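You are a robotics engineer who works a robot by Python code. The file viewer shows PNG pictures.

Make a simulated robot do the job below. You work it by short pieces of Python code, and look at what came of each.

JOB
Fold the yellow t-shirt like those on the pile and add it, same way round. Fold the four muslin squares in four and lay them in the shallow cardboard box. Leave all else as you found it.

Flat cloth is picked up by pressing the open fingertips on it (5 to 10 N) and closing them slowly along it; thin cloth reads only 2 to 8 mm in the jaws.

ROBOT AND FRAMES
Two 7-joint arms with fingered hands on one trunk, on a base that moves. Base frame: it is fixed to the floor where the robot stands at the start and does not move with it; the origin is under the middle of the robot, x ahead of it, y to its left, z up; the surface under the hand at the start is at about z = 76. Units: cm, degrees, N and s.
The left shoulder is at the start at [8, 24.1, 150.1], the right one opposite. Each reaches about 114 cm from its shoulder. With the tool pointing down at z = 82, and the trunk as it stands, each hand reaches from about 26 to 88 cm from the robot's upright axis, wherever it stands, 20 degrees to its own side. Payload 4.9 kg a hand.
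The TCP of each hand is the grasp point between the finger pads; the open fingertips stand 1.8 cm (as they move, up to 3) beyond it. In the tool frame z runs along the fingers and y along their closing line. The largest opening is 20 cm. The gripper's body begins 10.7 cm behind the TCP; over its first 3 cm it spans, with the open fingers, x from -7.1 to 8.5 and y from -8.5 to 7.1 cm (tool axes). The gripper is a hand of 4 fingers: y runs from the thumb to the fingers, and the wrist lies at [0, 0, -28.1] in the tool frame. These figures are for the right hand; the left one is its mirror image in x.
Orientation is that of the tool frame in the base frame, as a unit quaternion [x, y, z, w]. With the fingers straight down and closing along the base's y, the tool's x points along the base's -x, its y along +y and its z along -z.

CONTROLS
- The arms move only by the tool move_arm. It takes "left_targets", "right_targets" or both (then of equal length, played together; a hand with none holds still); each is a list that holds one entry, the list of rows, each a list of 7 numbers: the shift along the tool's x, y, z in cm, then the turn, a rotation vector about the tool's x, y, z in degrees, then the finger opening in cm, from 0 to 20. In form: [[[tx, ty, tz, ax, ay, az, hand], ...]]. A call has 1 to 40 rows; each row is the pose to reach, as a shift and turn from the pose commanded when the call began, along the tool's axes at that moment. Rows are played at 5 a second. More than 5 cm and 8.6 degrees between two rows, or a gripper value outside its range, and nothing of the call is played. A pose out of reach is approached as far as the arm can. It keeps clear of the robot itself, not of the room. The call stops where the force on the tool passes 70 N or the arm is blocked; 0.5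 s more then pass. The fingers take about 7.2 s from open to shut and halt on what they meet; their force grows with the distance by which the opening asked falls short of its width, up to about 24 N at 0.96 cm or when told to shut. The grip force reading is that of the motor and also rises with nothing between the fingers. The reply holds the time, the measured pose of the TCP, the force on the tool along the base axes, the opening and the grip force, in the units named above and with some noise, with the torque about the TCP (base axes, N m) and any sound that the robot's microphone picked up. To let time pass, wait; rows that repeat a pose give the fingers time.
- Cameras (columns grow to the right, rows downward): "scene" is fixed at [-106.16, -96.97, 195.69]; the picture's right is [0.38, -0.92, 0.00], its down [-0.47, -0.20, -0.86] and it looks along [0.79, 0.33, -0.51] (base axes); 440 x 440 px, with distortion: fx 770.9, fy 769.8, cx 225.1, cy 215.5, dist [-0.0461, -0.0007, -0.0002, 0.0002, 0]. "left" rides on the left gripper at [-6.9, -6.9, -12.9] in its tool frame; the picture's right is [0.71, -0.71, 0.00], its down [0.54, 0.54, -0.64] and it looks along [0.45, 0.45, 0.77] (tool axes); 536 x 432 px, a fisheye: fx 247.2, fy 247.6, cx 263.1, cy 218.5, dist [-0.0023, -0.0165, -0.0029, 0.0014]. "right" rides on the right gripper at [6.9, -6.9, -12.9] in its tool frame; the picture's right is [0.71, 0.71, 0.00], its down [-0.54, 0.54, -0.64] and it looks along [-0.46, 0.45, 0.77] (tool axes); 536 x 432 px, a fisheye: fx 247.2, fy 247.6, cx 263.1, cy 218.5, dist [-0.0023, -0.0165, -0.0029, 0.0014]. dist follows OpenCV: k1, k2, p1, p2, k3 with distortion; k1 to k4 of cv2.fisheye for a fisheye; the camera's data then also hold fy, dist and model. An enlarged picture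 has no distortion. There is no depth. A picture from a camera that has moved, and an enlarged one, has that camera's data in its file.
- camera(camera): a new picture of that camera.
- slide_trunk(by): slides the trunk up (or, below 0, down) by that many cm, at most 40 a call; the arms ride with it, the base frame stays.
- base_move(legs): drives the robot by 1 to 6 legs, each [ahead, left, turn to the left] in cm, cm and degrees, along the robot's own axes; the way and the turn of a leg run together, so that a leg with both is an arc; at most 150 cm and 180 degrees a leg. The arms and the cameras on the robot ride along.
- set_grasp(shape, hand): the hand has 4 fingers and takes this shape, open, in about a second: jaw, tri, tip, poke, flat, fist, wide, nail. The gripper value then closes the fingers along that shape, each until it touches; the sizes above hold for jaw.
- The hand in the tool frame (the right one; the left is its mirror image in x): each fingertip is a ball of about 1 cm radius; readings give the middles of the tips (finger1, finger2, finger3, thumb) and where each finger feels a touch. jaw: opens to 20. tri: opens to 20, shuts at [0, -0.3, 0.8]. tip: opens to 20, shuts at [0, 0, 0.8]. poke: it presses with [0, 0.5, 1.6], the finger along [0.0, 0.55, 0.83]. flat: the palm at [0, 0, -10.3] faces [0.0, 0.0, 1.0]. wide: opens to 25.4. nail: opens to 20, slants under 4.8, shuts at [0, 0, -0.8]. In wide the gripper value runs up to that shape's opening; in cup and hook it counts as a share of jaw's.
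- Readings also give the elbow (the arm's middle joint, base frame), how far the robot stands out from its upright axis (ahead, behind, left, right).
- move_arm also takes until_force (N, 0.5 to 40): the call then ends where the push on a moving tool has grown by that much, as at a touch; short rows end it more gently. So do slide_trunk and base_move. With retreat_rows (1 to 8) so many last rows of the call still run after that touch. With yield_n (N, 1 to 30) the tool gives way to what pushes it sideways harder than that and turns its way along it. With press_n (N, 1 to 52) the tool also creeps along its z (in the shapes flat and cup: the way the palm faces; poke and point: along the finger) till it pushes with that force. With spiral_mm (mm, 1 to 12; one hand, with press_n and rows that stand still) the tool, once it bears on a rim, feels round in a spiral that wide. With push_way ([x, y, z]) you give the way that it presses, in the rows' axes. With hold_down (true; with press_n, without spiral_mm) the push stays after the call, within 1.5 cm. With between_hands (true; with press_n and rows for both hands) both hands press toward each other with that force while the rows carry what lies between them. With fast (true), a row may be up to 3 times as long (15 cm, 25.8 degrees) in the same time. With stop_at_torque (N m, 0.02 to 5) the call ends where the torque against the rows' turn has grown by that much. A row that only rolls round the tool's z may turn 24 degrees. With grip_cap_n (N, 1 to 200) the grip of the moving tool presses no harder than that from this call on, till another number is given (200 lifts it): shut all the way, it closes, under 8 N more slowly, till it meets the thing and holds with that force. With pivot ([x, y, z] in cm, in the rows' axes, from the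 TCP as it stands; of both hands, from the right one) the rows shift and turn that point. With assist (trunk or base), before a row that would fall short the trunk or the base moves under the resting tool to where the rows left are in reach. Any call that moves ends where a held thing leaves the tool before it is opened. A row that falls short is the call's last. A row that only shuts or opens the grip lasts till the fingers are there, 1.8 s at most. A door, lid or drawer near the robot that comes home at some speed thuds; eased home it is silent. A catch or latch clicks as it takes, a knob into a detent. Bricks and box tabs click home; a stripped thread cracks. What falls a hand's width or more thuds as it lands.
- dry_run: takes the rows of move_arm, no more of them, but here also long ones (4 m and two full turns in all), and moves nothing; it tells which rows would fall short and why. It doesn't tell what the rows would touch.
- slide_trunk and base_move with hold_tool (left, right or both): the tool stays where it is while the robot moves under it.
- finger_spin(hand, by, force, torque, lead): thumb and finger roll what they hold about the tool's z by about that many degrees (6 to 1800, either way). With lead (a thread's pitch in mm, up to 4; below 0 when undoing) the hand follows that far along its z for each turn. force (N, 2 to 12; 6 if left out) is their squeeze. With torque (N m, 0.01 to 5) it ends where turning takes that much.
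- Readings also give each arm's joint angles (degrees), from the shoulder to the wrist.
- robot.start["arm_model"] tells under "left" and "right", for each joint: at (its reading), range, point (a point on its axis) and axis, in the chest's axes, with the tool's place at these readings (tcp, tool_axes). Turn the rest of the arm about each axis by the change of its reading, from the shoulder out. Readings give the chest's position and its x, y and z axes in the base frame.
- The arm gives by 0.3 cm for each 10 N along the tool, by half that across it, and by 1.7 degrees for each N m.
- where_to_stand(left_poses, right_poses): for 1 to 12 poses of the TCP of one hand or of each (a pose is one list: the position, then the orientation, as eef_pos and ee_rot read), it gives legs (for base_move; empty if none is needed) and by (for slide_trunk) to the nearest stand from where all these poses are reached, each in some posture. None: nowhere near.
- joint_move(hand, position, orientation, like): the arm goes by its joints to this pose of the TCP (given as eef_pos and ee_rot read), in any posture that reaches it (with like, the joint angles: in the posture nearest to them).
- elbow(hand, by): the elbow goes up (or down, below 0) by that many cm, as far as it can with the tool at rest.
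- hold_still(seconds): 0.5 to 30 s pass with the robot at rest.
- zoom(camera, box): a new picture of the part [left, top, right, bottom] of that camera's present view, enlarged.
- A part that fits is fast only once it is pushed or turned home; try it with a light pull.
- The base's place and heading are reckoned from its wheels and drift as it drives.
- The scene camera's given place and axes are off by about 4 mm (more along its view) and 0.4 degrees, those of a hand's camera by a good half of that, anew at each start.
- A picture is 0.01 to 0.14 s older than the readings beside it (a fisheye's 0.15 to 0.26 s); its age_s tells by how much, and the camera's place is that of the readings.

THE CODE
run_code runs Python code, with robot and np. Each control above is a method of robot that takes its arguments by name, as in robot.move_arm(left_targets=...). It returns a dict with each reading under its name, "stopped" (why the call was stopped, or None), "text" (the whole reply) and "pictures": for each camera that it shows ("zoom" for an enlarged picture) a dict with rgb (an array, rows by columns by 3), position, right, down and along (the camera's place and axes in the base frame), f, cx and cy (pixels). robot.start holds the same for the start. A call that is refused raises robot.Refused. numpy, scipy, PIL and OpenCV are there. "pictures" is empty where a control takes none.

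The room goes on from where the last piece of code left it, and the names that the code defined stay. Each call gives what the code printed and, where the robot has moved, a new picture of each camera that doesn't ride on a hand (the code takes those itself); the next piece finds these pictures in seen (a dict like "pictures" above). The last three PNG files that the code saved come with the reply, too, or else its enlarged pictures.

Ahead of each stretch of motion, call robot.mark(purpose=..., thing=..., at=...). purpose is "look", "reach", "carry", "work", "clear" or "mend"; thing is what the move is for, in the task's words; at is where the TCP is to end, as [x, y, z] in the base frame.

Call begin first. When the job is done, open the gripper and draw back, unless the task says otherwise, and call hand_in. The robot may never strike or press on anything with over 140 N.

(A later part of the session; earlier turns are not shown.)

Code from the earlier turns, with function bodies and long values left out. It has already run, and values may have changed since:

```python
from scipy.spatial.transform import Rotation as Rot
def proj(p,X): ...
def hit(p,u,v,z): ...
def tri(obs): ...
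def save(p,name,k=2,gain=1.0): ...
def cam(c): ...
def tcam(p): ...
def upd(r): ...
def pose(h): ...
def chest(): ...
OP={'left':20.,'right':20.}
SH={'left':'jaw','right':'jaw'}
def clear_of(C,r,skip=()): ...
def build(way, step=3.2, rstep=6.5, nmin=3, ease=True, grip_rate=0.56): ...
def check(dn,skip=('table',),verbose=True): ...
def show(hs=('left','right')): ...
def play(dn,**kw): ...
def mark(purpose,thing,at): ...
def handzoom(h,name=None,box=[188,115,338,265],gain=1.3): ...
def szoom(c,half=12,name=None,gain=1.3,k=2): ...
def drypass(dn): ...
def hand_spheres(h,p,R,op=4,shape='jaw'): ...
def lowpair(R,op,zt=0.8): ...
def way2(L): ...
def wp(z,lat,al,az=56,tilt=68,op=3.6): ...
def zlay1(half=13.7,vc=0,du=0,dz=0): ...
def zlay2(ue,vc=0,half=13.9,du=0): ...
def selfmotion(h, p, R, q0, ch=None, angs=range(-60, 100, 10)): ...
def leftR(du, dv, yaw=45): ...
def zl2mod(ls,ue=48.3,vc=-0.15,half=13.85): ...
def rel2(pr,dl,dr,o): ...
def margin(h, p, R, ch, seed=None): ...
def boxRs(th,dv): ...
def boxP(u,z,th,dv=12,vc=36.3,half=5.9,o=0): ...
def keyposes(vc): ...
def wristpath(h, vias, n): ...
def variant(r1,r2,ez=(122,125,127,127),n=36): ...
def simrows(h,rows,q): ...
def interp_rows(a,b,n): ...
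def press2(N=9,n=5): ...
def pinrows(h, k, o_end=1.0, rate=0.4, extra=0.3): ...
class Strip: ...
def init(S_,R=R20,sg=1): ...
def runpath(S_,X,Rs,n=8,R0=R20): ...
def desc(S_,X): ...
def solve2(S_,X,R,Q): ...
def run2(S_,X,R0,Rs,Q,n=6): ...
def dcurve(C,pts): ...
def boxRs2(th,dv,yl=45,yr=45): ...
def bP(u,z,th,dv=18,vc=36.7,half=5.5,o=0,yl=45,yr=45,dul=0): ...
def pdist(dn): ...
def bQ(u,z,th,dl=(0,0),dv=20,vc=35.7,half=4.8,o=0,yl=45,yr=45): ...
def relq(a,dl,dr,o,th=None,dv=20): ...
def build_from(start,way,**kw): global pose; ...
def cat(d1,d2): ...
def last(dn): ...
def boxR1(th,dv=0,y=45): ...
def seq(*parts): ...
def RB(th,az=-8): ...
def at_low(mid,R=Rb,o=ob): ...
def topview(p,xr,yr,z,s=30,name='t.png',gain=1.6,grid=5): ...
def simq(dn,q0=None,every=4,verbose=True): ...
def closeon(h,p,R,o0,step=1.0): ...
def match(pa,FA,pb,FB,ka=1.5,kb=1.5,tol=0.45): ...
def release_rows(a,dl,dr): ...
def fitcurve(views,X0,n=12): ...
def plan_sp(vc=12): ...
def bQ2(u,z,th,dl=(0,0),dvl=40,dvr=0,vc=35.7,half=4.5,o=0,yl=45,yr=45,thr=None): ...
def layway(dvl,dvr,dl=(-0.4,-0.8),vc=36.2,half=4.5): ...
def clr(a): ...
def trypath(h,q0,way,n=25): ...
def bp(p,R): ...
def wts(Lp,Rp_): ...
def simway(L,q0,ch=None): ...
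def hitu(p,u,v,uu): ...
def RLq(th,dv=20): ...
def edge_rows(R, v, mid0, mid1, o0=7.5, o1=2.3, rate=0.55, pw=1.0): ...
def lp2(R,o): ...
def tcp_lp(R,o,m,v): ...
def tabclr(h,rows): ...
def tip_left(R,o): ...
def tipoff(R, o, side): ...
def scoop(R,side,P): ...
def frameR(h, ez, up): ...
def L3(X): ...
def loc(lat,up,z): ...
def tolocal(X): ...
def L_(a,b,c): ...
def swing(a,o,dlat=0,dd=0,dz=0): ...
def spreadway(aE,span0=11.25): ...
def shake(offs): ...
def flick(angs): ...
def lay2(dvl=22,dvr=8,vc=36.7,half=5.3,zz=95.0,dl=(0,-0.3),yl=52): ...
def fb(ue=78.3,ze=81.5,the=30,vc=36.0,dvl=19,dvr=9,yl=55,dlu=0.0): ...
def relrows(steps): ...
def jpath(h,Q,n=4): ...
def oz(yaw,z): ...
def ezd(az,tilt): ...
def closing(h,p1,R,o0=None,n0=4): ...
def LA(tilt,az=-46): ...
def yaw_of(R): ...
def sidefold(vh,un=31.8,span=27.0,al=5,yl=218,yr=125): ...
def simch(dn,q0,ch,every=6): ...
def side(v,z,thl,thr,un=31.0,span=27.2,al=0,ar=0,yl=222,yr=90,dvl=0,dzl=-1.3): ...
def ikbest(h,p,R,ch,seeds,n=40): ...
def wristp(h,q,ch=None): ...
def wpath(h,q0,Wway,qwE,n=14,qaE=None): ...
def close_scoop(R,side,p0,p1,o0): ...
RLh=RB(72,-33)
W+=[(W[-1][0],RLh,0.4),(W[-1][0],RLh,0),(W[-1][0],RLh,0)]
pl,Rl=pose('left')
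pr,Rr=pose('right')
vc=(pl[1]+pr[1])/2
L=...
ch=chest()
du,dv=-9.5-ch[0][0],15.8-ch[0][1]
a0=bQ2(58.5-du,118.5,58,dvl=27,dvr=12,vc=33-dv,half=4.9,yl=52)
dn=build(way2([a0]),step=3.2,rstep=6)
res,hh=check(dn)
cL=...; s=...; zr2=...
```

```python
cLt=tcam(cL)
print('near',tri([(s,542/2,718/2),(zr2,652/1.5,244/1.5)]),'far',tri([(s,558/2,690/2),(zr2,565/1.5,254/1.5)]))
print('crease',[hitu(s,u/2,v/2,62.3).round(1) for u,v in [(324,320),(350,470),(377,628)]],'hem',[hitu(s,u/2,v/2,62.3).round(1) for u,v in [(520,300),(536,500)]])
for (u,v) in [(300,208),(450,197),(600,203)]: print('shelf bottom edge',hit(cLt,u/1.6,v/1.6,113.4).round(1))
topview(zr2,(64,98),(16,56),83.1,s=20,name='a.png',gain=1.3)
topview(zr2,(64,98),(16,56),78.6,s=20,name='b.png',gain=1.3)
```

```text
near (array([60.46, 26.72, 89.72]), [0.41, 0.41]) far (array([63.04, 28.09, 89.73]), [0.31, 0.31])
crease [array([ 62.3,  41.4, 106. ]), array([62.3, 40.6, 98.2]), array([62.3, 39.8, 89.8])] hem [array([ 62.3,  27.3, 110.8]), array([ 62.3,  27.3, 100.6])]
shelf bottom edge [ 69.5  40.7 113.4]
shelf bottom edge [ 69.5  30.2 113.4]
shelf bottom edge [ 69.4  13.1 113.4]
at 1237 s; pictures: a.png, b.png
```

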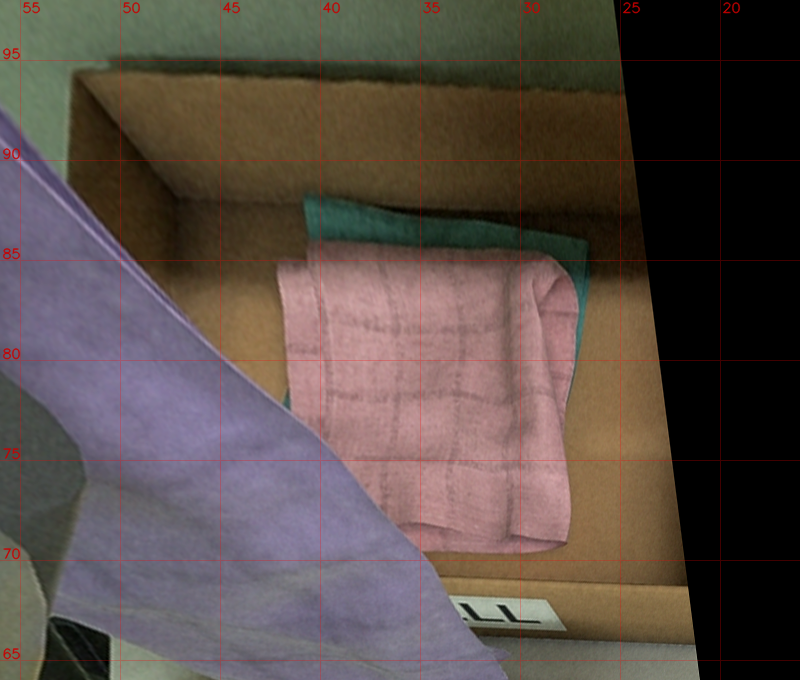

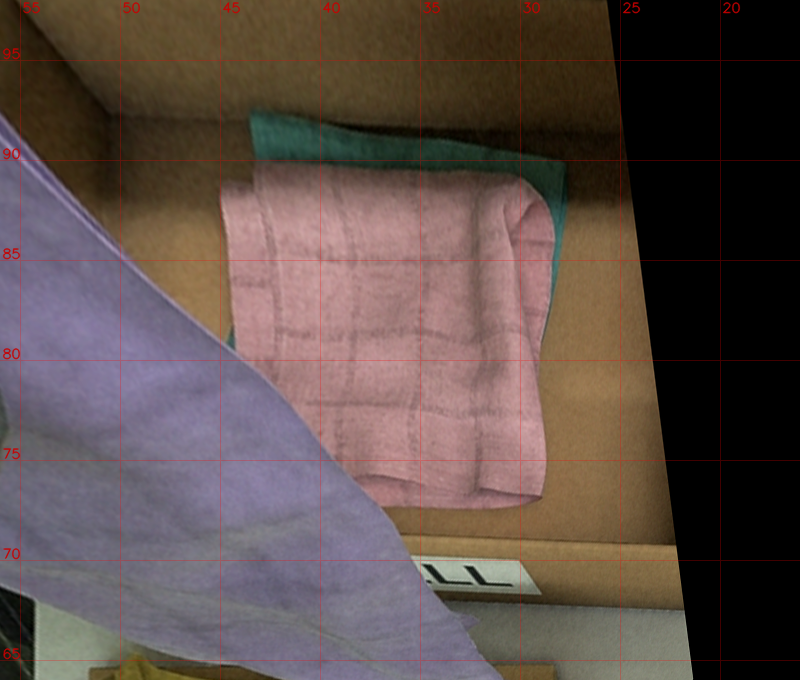

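```python
def lay3(vc=36.5,half=4.9,zz=95.0,dvl=21,dvr=13,yl=52,ue=86.3):
    W=[(62,113,62,vc-1,0.7),(66,107.4,68,vc,1),(71,101,72,vc,1),(76.5,97,73,vc,1),(82,zz+0.4,72,vc,1),(ue,zz,71,vc,1)]
    return [bQ2(u,z,th,(0,-0.2*f),27+(dvl-27)*f,12+(dvr-12)*f,vc=v,half=half,yl=yl) for u,z,th,v,f in W]
L=lay3();d1=build(way2(L[:5]),step=2.2,rstep=5,ease=True);dn=build(way2(L),step=2.0,rstep=5);res,hh=check(dn)
if hh[0]>=1 and min(res[h][k][0] for h in res for k in (0,1))>1.5 and drypass(dn):
    mark('carry','purple muslin square',dn['right'][-1][0]);play(dn);show()
    s=szoom((78,36,83),17,'c.png');cR=cam('right');save(cR,'a.png',1.6,1.5)
```

```text
check left hand (2.1, 'shelf', 15) arm (2.7, 'chair', 20) ikerr 0 q [  49.   59. -101.   70.  -38.   -6. -109.]
 check right hand (3.3, 'shelf', 8) arm (9.0, 'shelf', 21) ikerr 0 q [   1.   68. -111.   55.  -11.  -44.  -17.]
 rows 22 hand-hand (1.7, 21)
 left: p[86.23 41.27 94.81] z[ 0.88 -0.36 -0.3 ] y[-0.05  0.58 -0.82] open 1.17 grip 24.1 F[-2.6  0.3  2. ] elbow[ 26.  67. 119.] q[  50   59 -101   72  -39   -6 -108]
 right: p[86.19 31.6  95.08] z[ 0.92  0.23 -0.32] y[-0.38  0.69 -0.62] open 0.63 grip 23.7 F[ 1.1 -0.9  1.4] elbow[ 40.  -5. 125.] q[   1   68 -111   57  -11  -45  -18]
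 t 1241.5 stopped None
at 1242 s; pictures: scene, c.png, a.png
```

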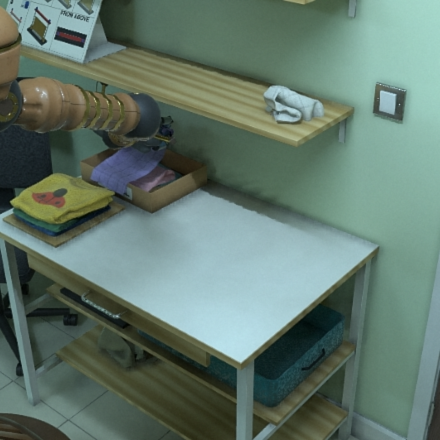

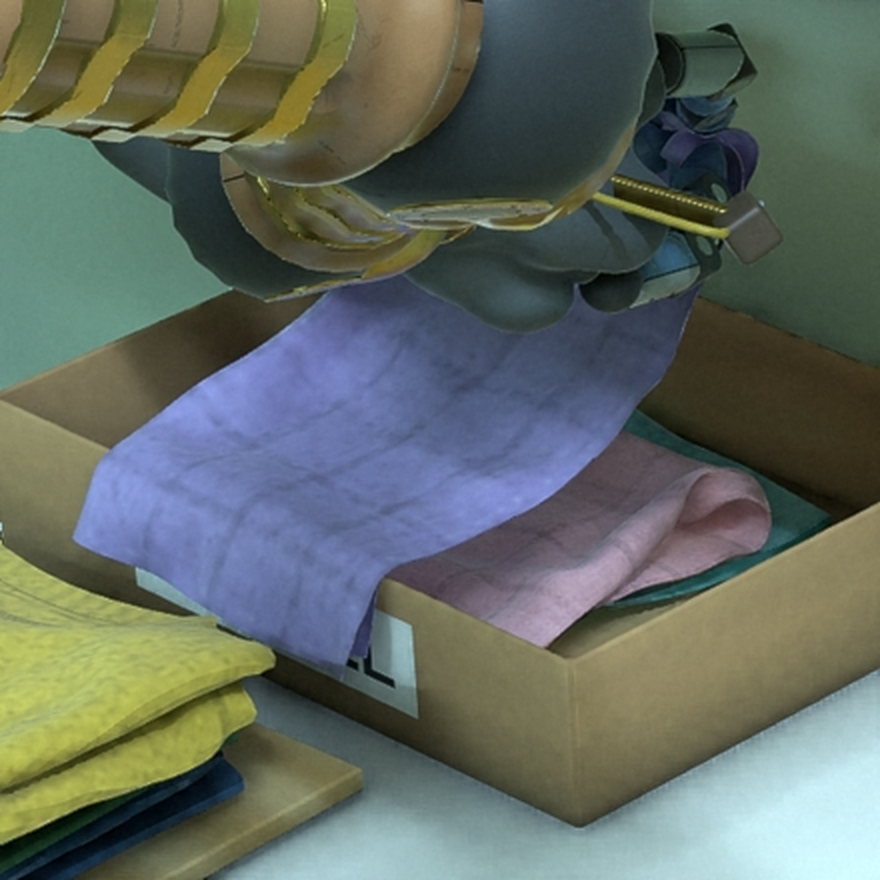

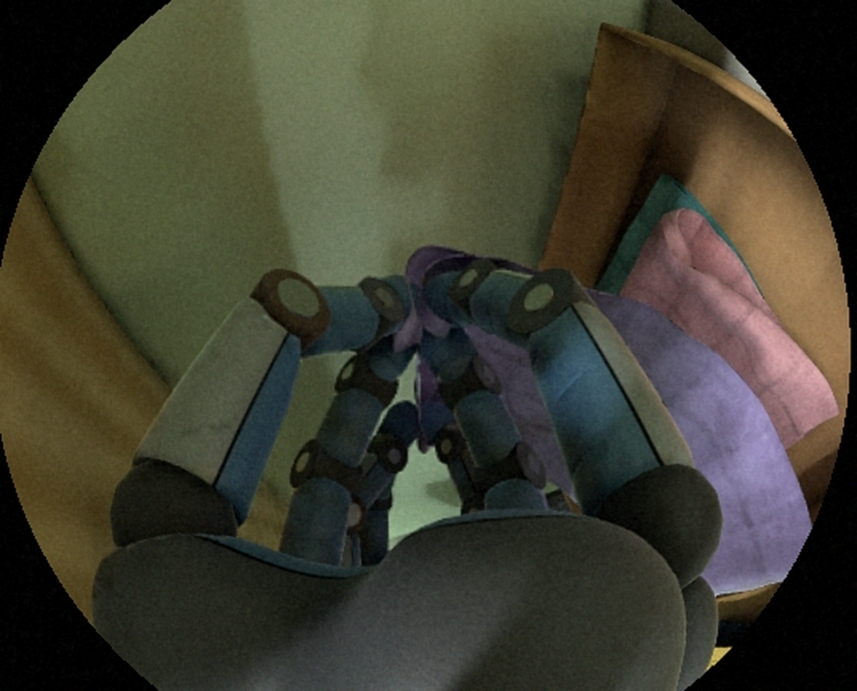

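```python
dn=build(way2([bQ2(89.2,94.7,70,(0,-0.1),21,13,vc=35.7,half=4.9,yl=52)]),step=0.7,rstep=5);res,hh=check(dn)
if hh[0]>=1 and res['left'][0][0]>1.5 and drypass(dn):
    mark('carry','purple muslin square',dn['right'][-1][0]);play(dn);show()
    s=szoom((78,36,83),17,'c.png');cR=cam('right');save(cR,'a.png',1.6,1.5);topview(tcam(cR),(66,96),(18,54),78.6,s=24,name='b.png',gain=1.5)
```

```text
check left hand (3.5, 'shelf', 0) arm (2.8, 'chair', 0) ikerr 0 q [  44.   59.  -98.   64.  -39.   -4. -106.]
 check right hand (5.4, 'wall', 6) arm (6.8, 'shelf', 6) ikerr 0 q [  -2.   68. -110.   48.  -10.  -38.  -17.]
 rows 7 hand-hand (1.6, 1)
 left: p[89.25 40.6  94.54] z[ 0.88 -0.36 -0.32] y[-0.06  0.58 -0.82] open 1.17 grip 23.3 F[-2.5 -0.5  0.4] elbow[ 28.  64. 119.] q[  45   59  -98   65  -39   -4 -106]
 right: p[89.3  30.77 94.63] z[ 0.92  0.23 -0.33] y[-0.39  0.69 -0.61] open 0.63 grip 24.0 F[ 1.8 -0.3  1.7] elbow[ 39.  -3. 125.] q[  -2   68 -110   48  -10  -39  -17]
 t 1244.0 stopped None
at 1244 s; pictures: scene, c.png, a.png, b.png
```

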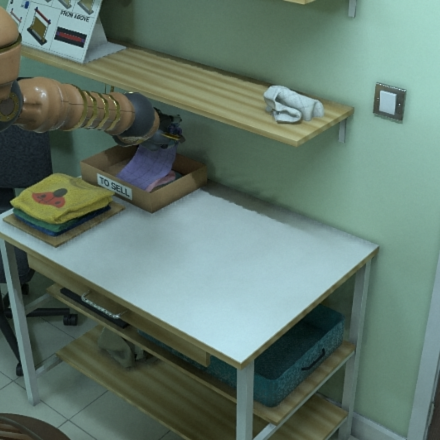

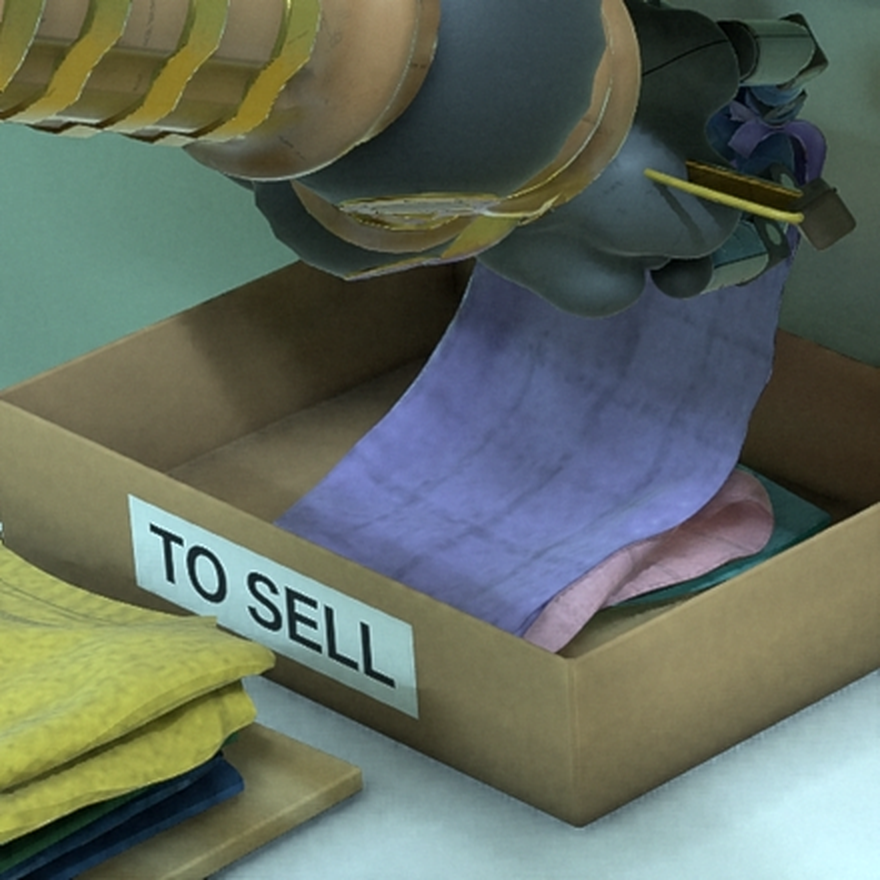

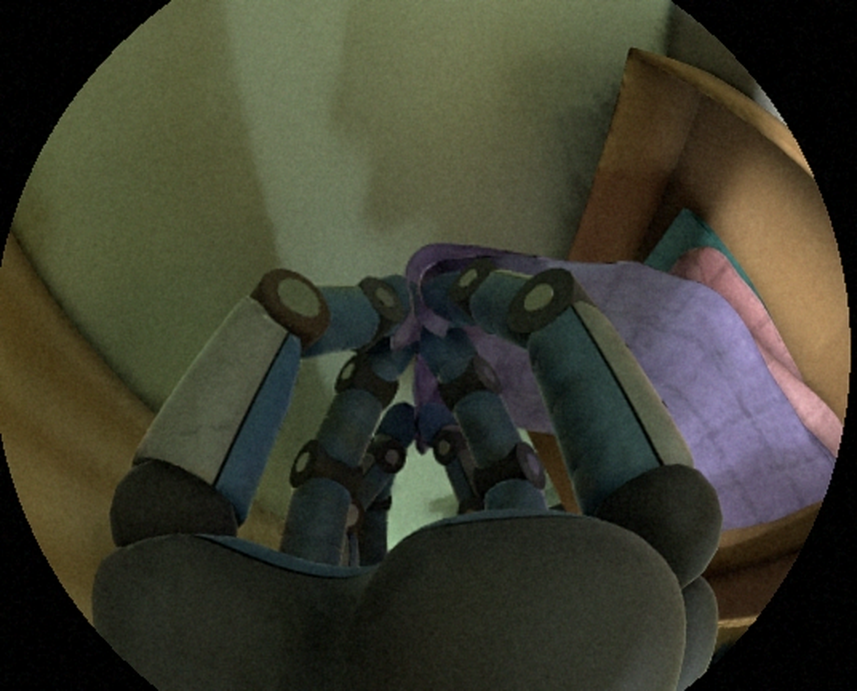

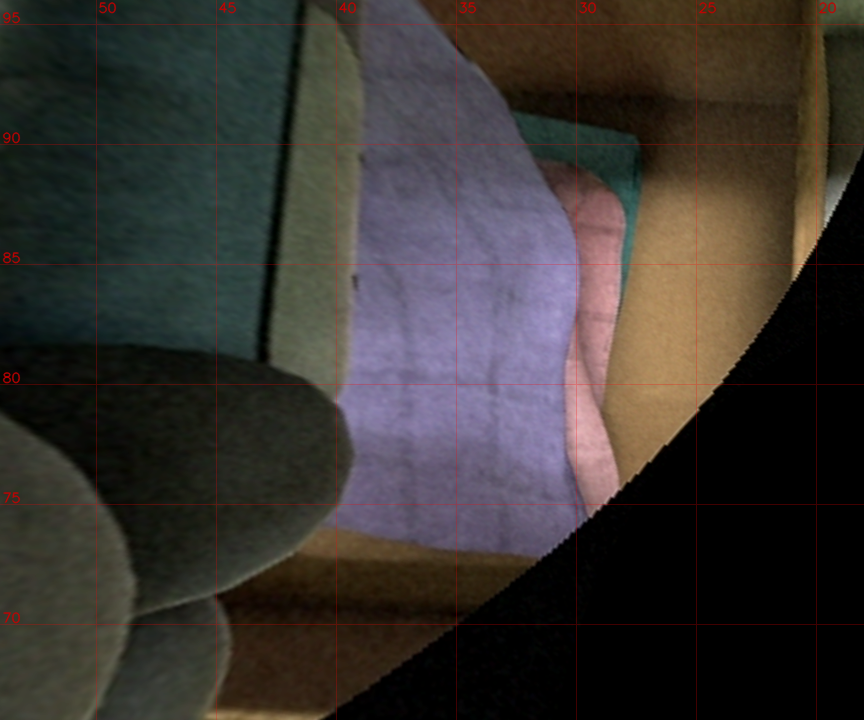

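```python
def fb2(ue=78.0,ze=82.5,the=32,vc=36.7,dvl=19,dvr=14,yl=55,dlu=0.3,half=4.9,dz=0.8):
    W=[(88.3,93.2+dz,66,0),(86.3,90.3+dz,57,0.2),(83.1,86.6+dz,46,0.5),(ue+2.4,ze+1.5,the+6,0.9),(ue,ze,the,1)]
    return [bQ2(u,z,th,(dlu*f,0.4*f),dvl,dvr,vc=vc,half=half,yl=yl) for u,z,th,f in W]
d1=build(way2(fb2()),step=1.5,rstep=4);res,hh=check(d1)
if hh[0]>=1 and min(res[h][k][0] for h in res for k in (0,1))>0.9 and drypass(d1):
    mark('work','purple muslin square',d1['right'][-1][0]);play(d1);show()
    cR=cam('right');cRt=tcam(cR);s=szoom((80,36,81),15,'c.png');cL=cam('left');save(cL,'b.png',1.6,1.5);save(cR,'a.png',1.6,1.5)
```

```text
check left hand (1.8, 'boxF', 13) arm (4.0, 'chair', 0) ikerr 0.9 q [  28.   87. -146.   67.    5.    3.  -80.]
 check right hand (1.5, 'boxF', 13) arm (5.2, 'shelf', 6) ikerr 0 q [  -2.   71. -115.   50.   58.  -33.  -59.]
 rows 14 hand-hand (1.5, 6)
 left: p[78.3  41.56 83.02] z[ 0.5  -0.33 -0.8 ] y[-0.6   0.54 -0.59] open 1.17 grip 24.2 F[-1.7 -0.4 -0.1] elbow[ 38.  60. 137.] q[  29   87 -146   69    3    3  -79]
 right: p[78.06 31.8  82.52] z[ 0.52  0.24 -0.82] y[-0.69  0.69 -0.23] open 0.63 grip 24.6 F[1.8 0.4 2.2] elbow[ 40.  -3. 127.] q[  -2   71 -113   51   56  -34  -58]
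 t 1247.3 stopped None
at 1247 s; pictures: scene, c.png, b.png, a.png
```

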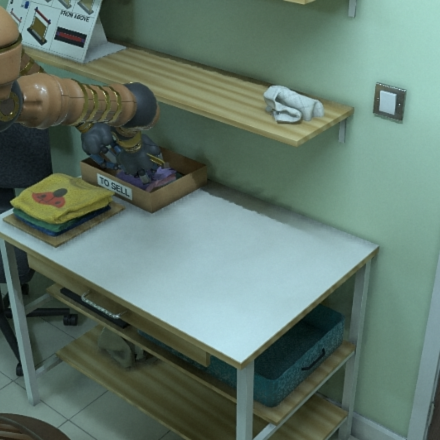

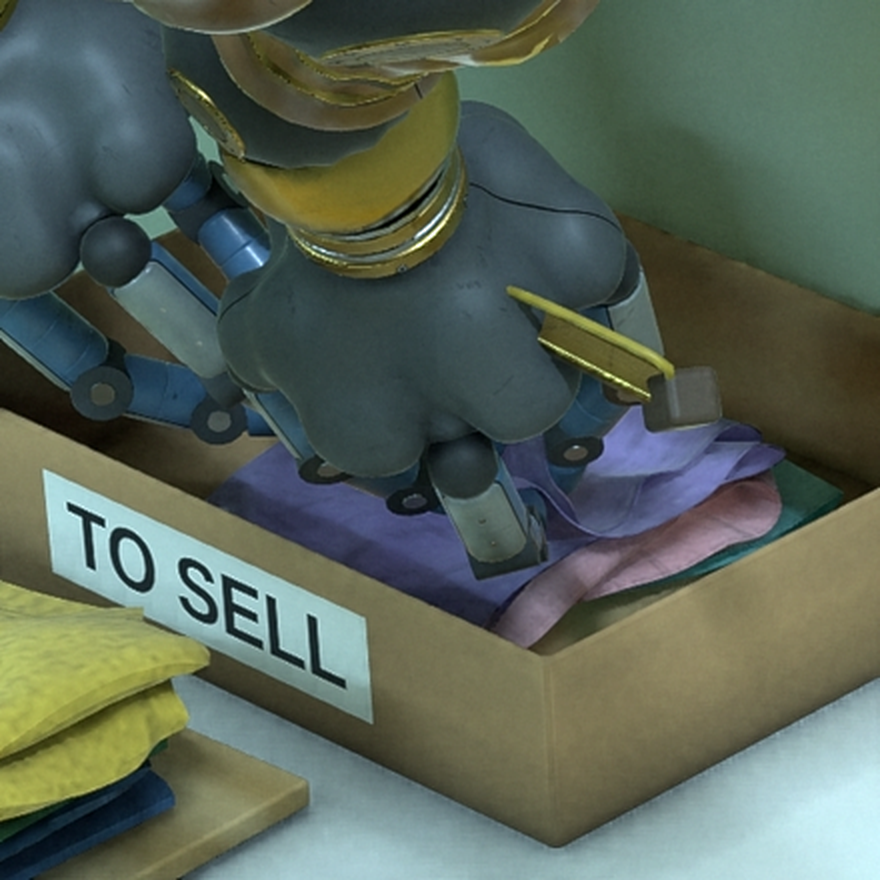

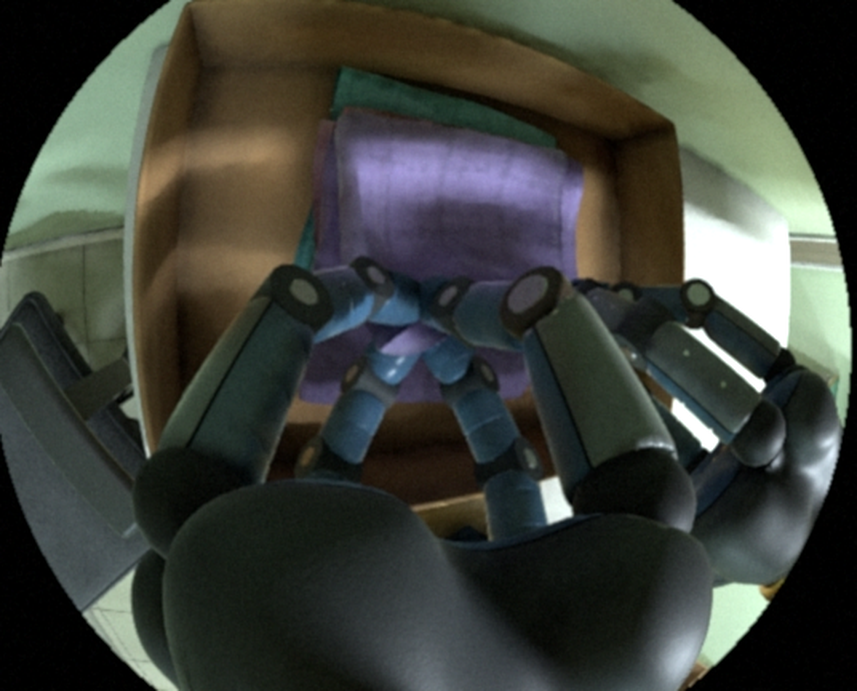

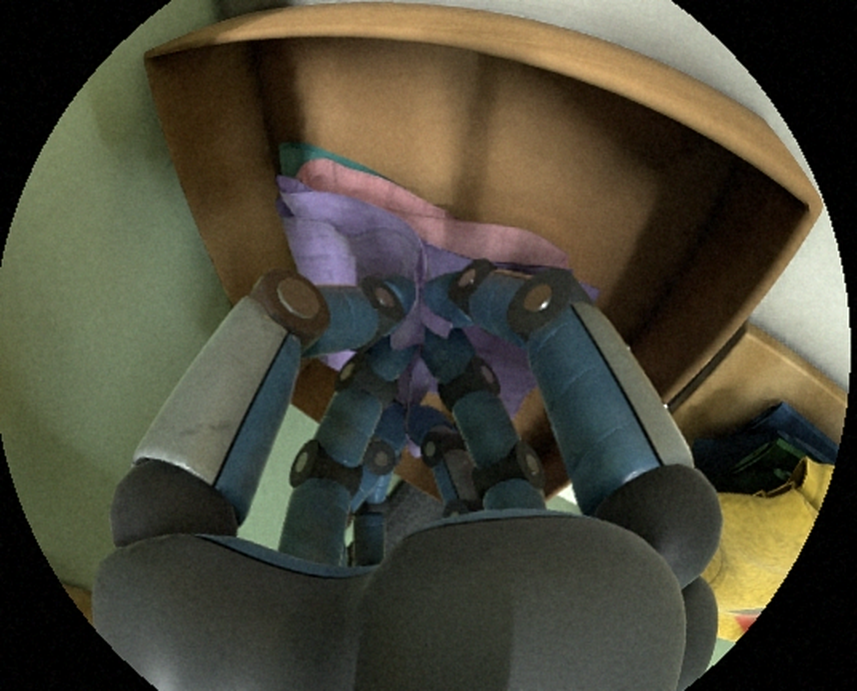

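```python
cLt=tcam(cL);topview(cLt,(66,96),(18,54),80,s=24,name='a.png',gain=1.6)
print([hit(cLt,u/1.6,v/1.6,80).round(1) for u,v in [(345,110),(450,127),(565,152)]],[hit(cLt,u/1.6,v/1.6,78).round(1) for u,v in [(305,402),(420,403),(525,395)]])
P={h:pose(h) for h in OP}
for du in (0,-0.6,-1.0): print(du,[clear_of(*hand_spheres(h,P[h][0]+[du,0,0],P[h][1],o),skip=('table',)) for h in OP for o in (0,3.5)])
```

```text
[array([88.9, 44. , 80. ]), array([88.6, 38.4, 80. ]), array([88.5, 30.5, 80. ])] [array([74.4, 46.1, 78. ]), array([73.5, 39.7, 78. ]), array([73. , 32.4, 78. ])]
0 [(1.9, 'boxF'), (1.5, 'boxF'), (1.6, 'boxF'), (1.2, 'boxF')]
-0.6 [(1.3, 'boxF'), (0.9, 'boxF'), (1.1, 'boxF'), (0.7, 'boxF')]
-1.0 [(0.9, 'boxF'), (0.5, 'boxF'), (0.8, 'boxF'), (0.5, 'boxF')]
at 1247 s; pictures: a.png
```

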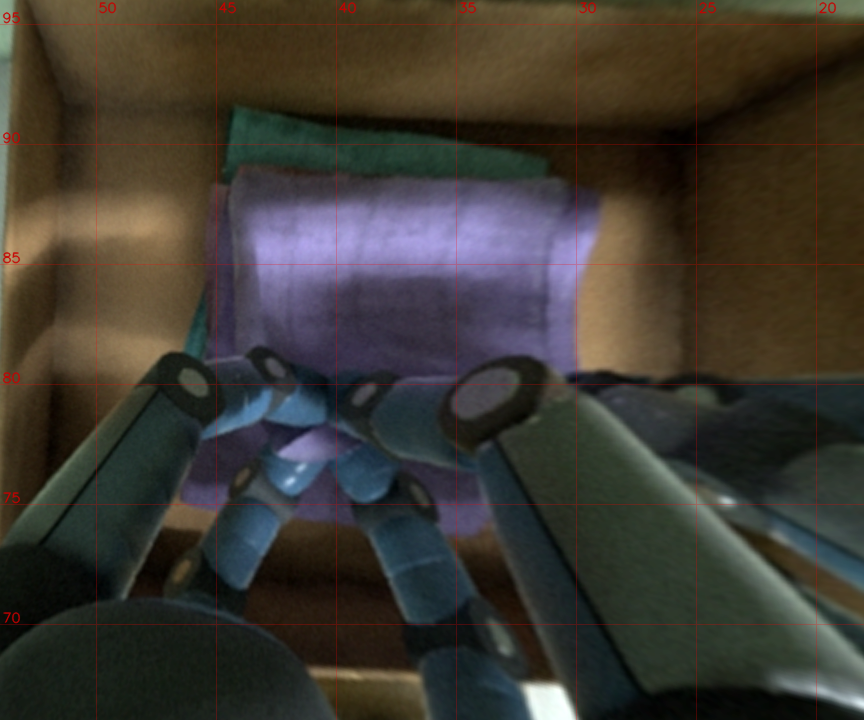

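```python
P={h:(pose(h)[0]+[0,1.0,0],pose(h)[1]) for h in OP}
d0=build({h:[(P[h][0],P[h][1],0)] for h in OP},step=0.6,nmin=2,ease=False)
st=[(0,0,0,1.9),(0,0.1,0,2.4),(-0.1,0.2,0,2.9),(-0.1,0.4,0.2,3.3),(-0.4,0.7,0.7,3.6),(-0.9,1.0,1.5,3.6),(-1.6,1.3,2.4,3.6),(-2.6,1.5,3.4,3.6),(-3.9,1.6,4.4,3.6),(-5.4,1.6,5.4,3.6),(-6.5,1.6,6.2,3.6),(-6.9,1.6,6.5,3.6)]
dn=relrows(st)
# the left hand pitches up a little as it leaves, so that its wrist keeps its branch
dn['left']=[(p,Rot.from_euler('y',-14*max(0,(i-5)/6),degrees=True)*R,o) for i,(p,R,o) in enumerate(dn['left'])]
dn=cat(d0,dn);res,hh=check(dn);simq(dn,every=2)
if drypass(dn) and min(res[h][0][0] for h in res)>0.6:
    mark('clear','purple muslin square',dn['right'][-1][0]);play(dn);show()
    cR=cam('right');cRt=tcam(cR);s=szoom((82,36,80),14,'c.png');cL=cam('left');save(cL,'b.png',1.6,1.5);zr2=handzoom('right','a.png',box=[170,70,330,230])
```

```text
check left hand (0.9, 'boxF', 7) arm (4.8, 'shelf', 0) ikerr 0.3 q [  49.   87. -135.   93.  -11.  -17.  -88.]
 check right hand (1.2, 'boxF', 4) arm (5.1, 'shelf', 7) ikerr 0 q [   8.   77. -114.   76.   45.  -45.  -43.]
 rows 14 hand-hand (1.2, 2)
 sim left margin 1 err 0.3 [[29, 87, -146, 67, 2, 4, -79], [29, 87, -146, 67, 2, 4, -79], [30, 87, -146, 68, 2, 4, -79], [31, 89, -146, 71, 2, 3, -79], [37, 89, -141, 79, -2, -4, -83], [44, 89, -138, 88, -6, -12, -86], [49, 87, -135, 93, -11, -17, -88]]
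 sim right margin 33 err 0.0 [[-3, 70, -113, 48, 58, -33, -60], [-3, 70, -113, 48, 58, -33, -60], [-2, 71, -113, 50, 57, -34, -59], [0, 72, -114, 55, 54, -35, -56], [3, 74, -114, 63, 51, -39, -51], [7, 76, -114, 72, 47, -43, -46], [8, 77, -114, 76, 45, -45, -43]]
 left: p[71.38 44.19 89.57] z[ 0.68 -0.33 -0.66] y[-0.44  0.54 -0.72] open 3.51 grip 0.1 F[-1.8  2.  -0.4] elbow[ 29.  73. 137.] q[  50   86 -134   94   -8  -17  -93]
 right: p[71.03 31.21 89.12] z[ 0.52  0.24 -0.82] y[-0.69  0.69 -0.23] open 3.57 grip 0.1 F[ 0.7 -1.2  2.4] elbow[ 42. -10. 132.] q[   7   78 -116   77   45  -45  -42]
 t 1251.2 stopped None
at 1251 s; pictures: scene, c.png, b.png, a.png
```

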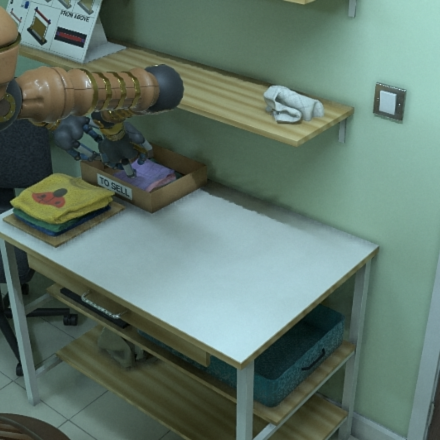

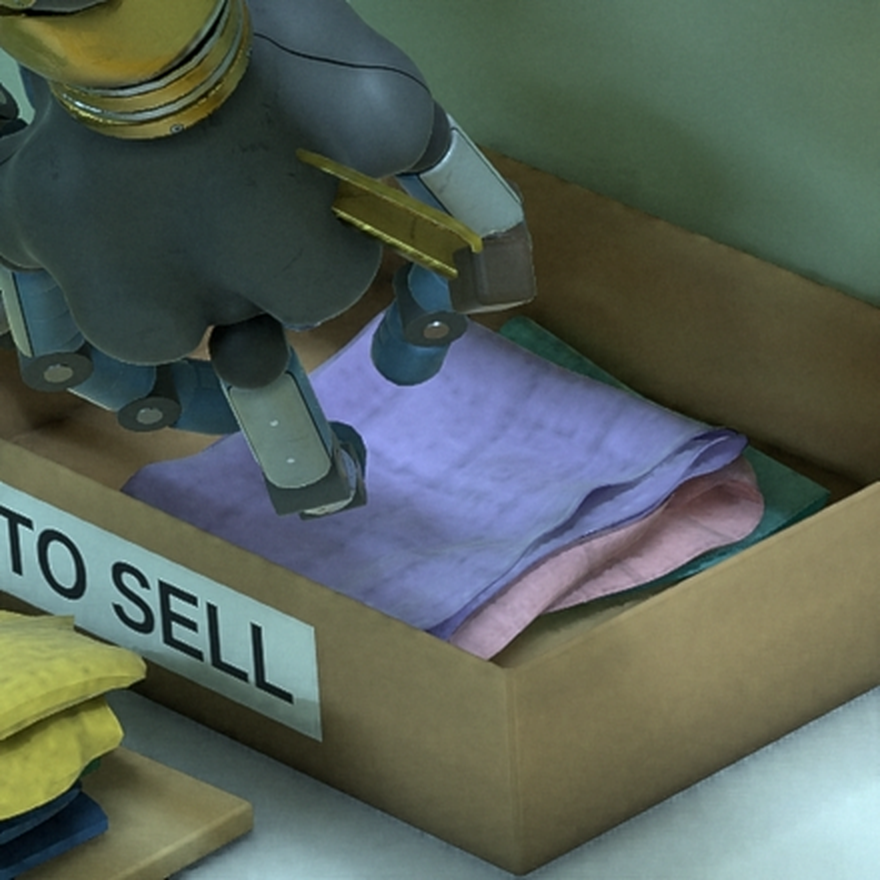

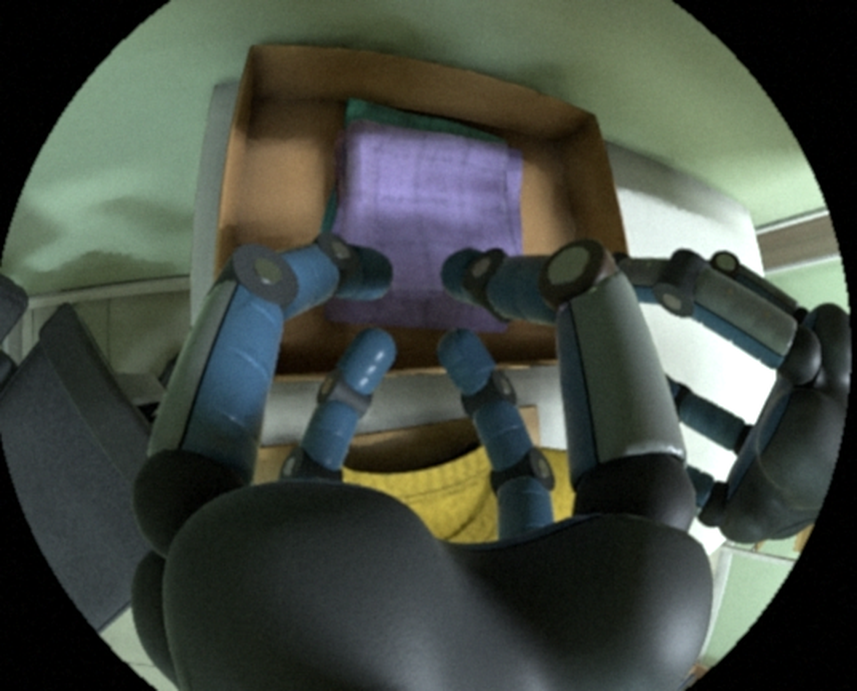

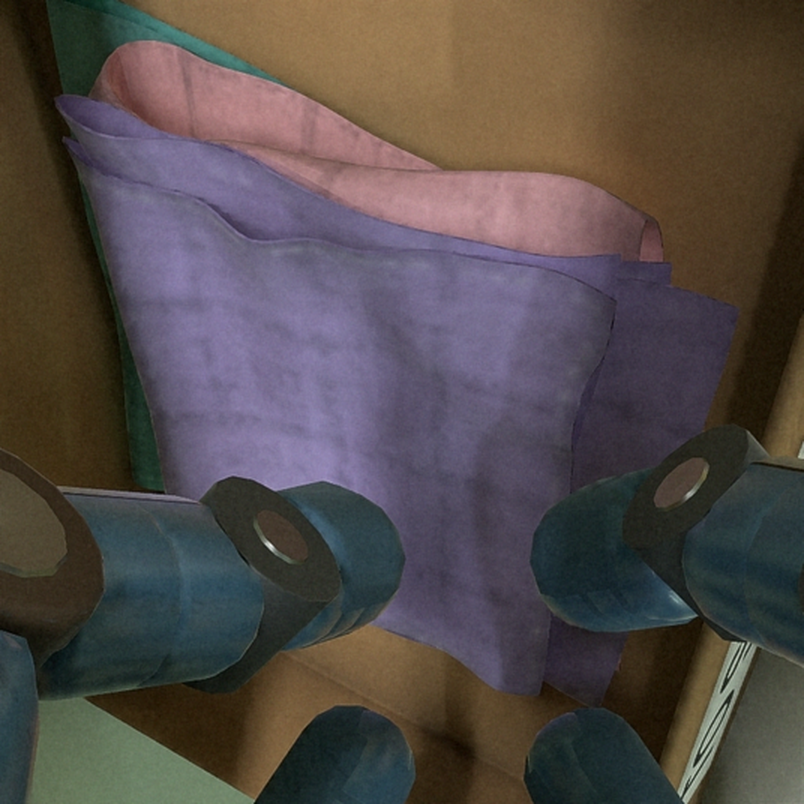

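```python
zl2=handzoom('left','c.png',box=[190,50,350,230],gain=1.7)
for nm,(u,v),z in [('L4',(615,298),79.0),('L3',(619,255),78.8),('L1',(671,263),78),('L2',(738,310),77.6),('top crease',(541,695),79),('bot crease',(600,708),77.6),('fold R',(57,98),80.3)]:
    print(nm,hit(zr2,u/1.5,v/1.5,z).round(1))
topview(zl2,(66,96),(22,52),79,s=26,name='a.png',gain=1.8);topview(zr2,(66,96),(22,52),79,s=26,name='b.png',gain=1.5)
```

```text
L4 [73.8 30.3 79. ]
L3 [73.9 29.5 78.8]
L1 [73.1 29.8 78. ]
L2 [71.6 30.6 77.6]
top crease [74.8 43.9 79. ]
bot crease [73.3 45.1 77.6]
fold R [88.  29.  80.3]
at 1251 s; pictures: c.png, a.png, b.png
```

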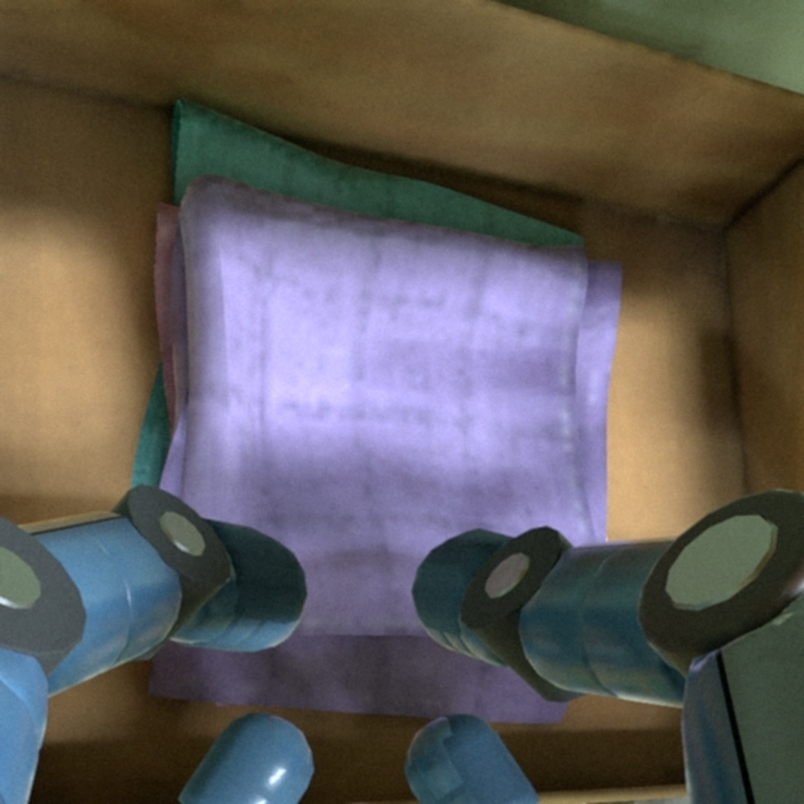

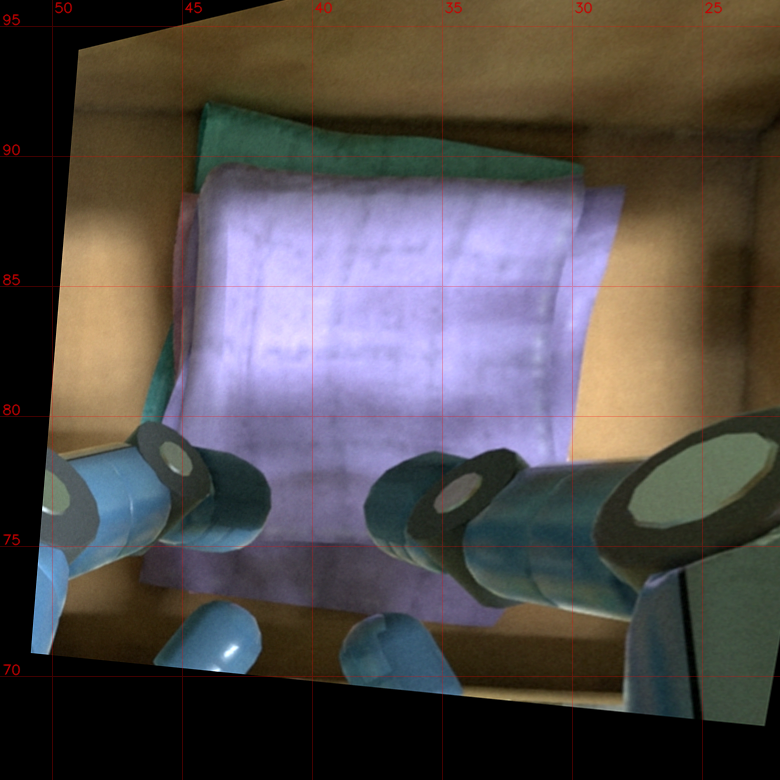

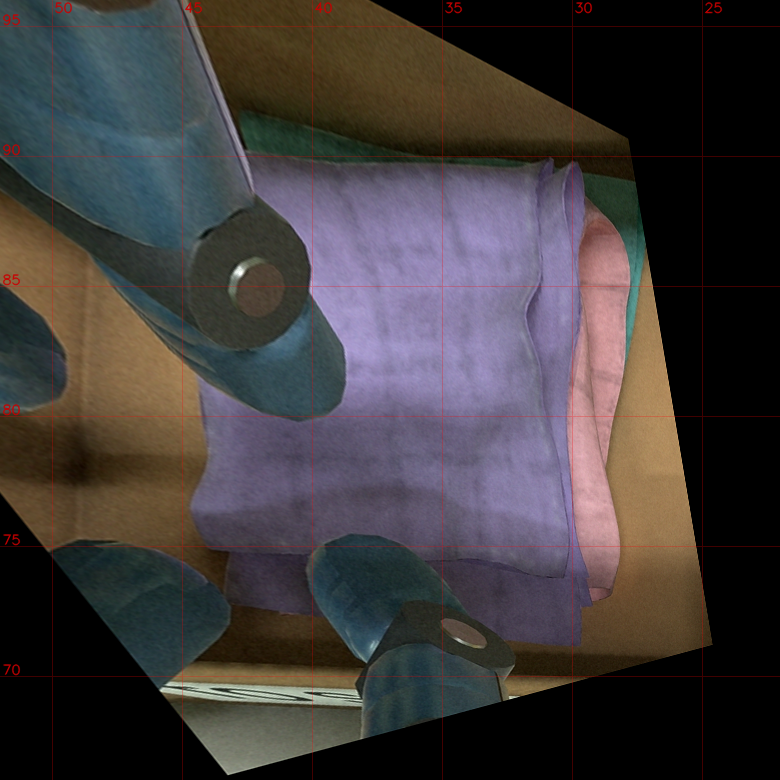

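```python
WHs=szoom((83,-17,117),12,'a.png',gain=1.0)
cL=cam('left');print(proj(tcam(cL),[(83,-17,117)]),proj(tcam(cam('right')),[(83,-17,117)]))
```

```text
[[-1000. -1000.]] [[-1000. -1000.]]
at 1251 s; pictures: a.png
```

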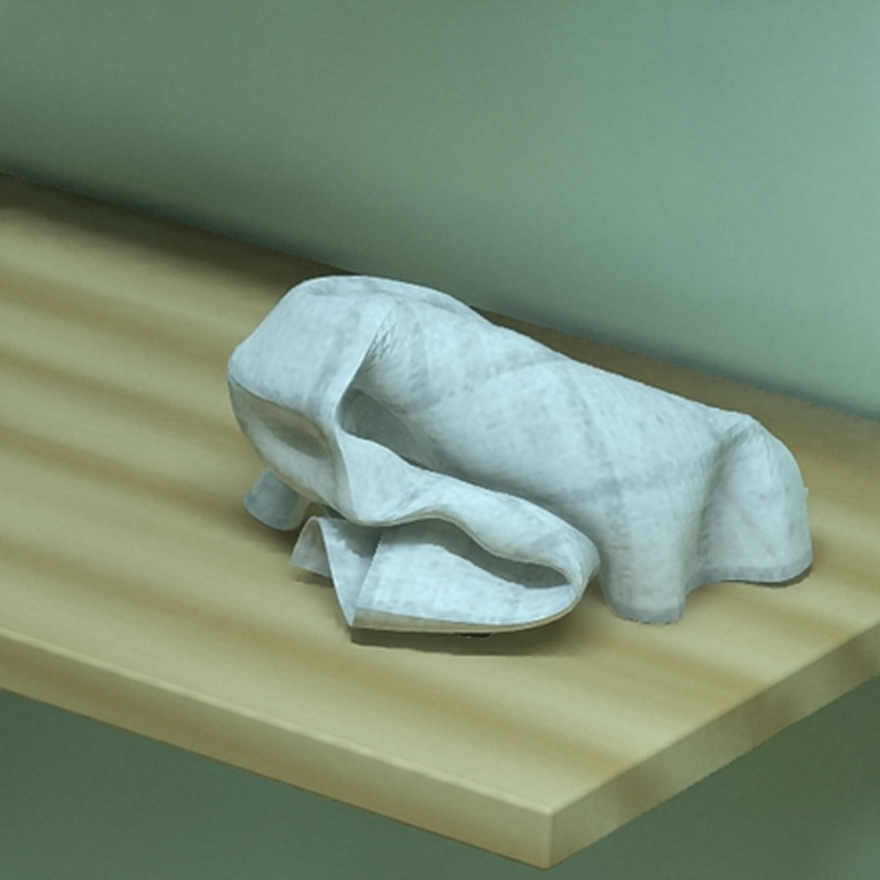

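```python
import inspect
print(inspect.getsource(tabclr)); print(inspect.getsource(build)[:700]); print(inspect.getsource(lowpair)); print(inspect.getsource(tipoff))
show(); print(chest()[0], OP, SH)
S=tcam(cam('scene')); save(S,'s.png',2,1.2)
WHs=szoom((83,-17,117),14,'w.png',1.1)
```

```text
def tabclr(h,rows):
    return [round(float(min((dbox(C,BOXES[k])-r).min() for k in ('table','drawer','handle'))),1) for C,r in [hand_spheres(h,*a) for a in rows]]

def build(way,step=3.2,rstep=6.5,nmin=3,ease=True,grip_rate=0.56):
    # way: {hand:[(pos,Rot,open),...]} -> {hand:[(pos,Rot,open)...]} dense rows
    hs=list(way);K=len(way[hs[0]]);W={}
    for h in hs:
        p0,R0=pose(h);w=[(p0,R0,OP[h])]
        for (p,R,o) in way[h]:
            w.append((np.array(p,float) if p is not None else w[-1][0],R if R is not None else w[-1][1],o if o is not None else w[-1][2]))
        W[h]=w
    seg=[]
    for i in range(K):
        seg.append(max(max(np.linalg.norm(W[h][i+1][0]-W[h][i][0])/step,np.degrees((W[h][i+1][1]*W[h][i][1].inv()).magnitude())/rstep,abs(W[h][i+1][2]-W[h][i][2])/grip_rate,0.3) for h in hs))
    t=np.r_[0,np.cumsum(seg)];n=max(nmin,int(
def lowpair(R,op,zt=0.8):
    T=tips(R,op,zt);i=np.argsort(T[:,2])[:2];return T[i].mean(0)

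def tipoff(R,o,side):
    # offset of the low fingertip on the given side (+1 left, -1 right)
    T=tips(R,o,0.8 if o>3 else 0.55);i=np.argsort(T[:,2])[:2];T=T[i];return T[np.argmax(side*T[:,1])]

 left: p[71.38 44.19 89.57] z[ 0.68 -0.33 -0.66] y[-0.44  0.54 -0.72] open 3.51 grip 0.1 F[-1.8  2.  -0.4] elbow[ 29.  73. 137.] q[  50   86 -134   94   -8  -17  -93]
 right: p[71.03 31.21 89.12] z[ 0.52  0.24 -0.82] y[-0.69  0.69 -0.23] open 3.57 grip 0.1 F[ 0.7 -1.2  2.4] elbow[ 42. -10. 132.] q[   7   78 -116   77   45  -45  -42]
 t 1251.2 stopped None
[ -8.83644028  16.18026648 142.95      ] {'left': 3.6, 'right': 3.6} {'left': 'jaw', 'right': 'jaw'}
at 1251 s; pictures: s.png, w.png
```

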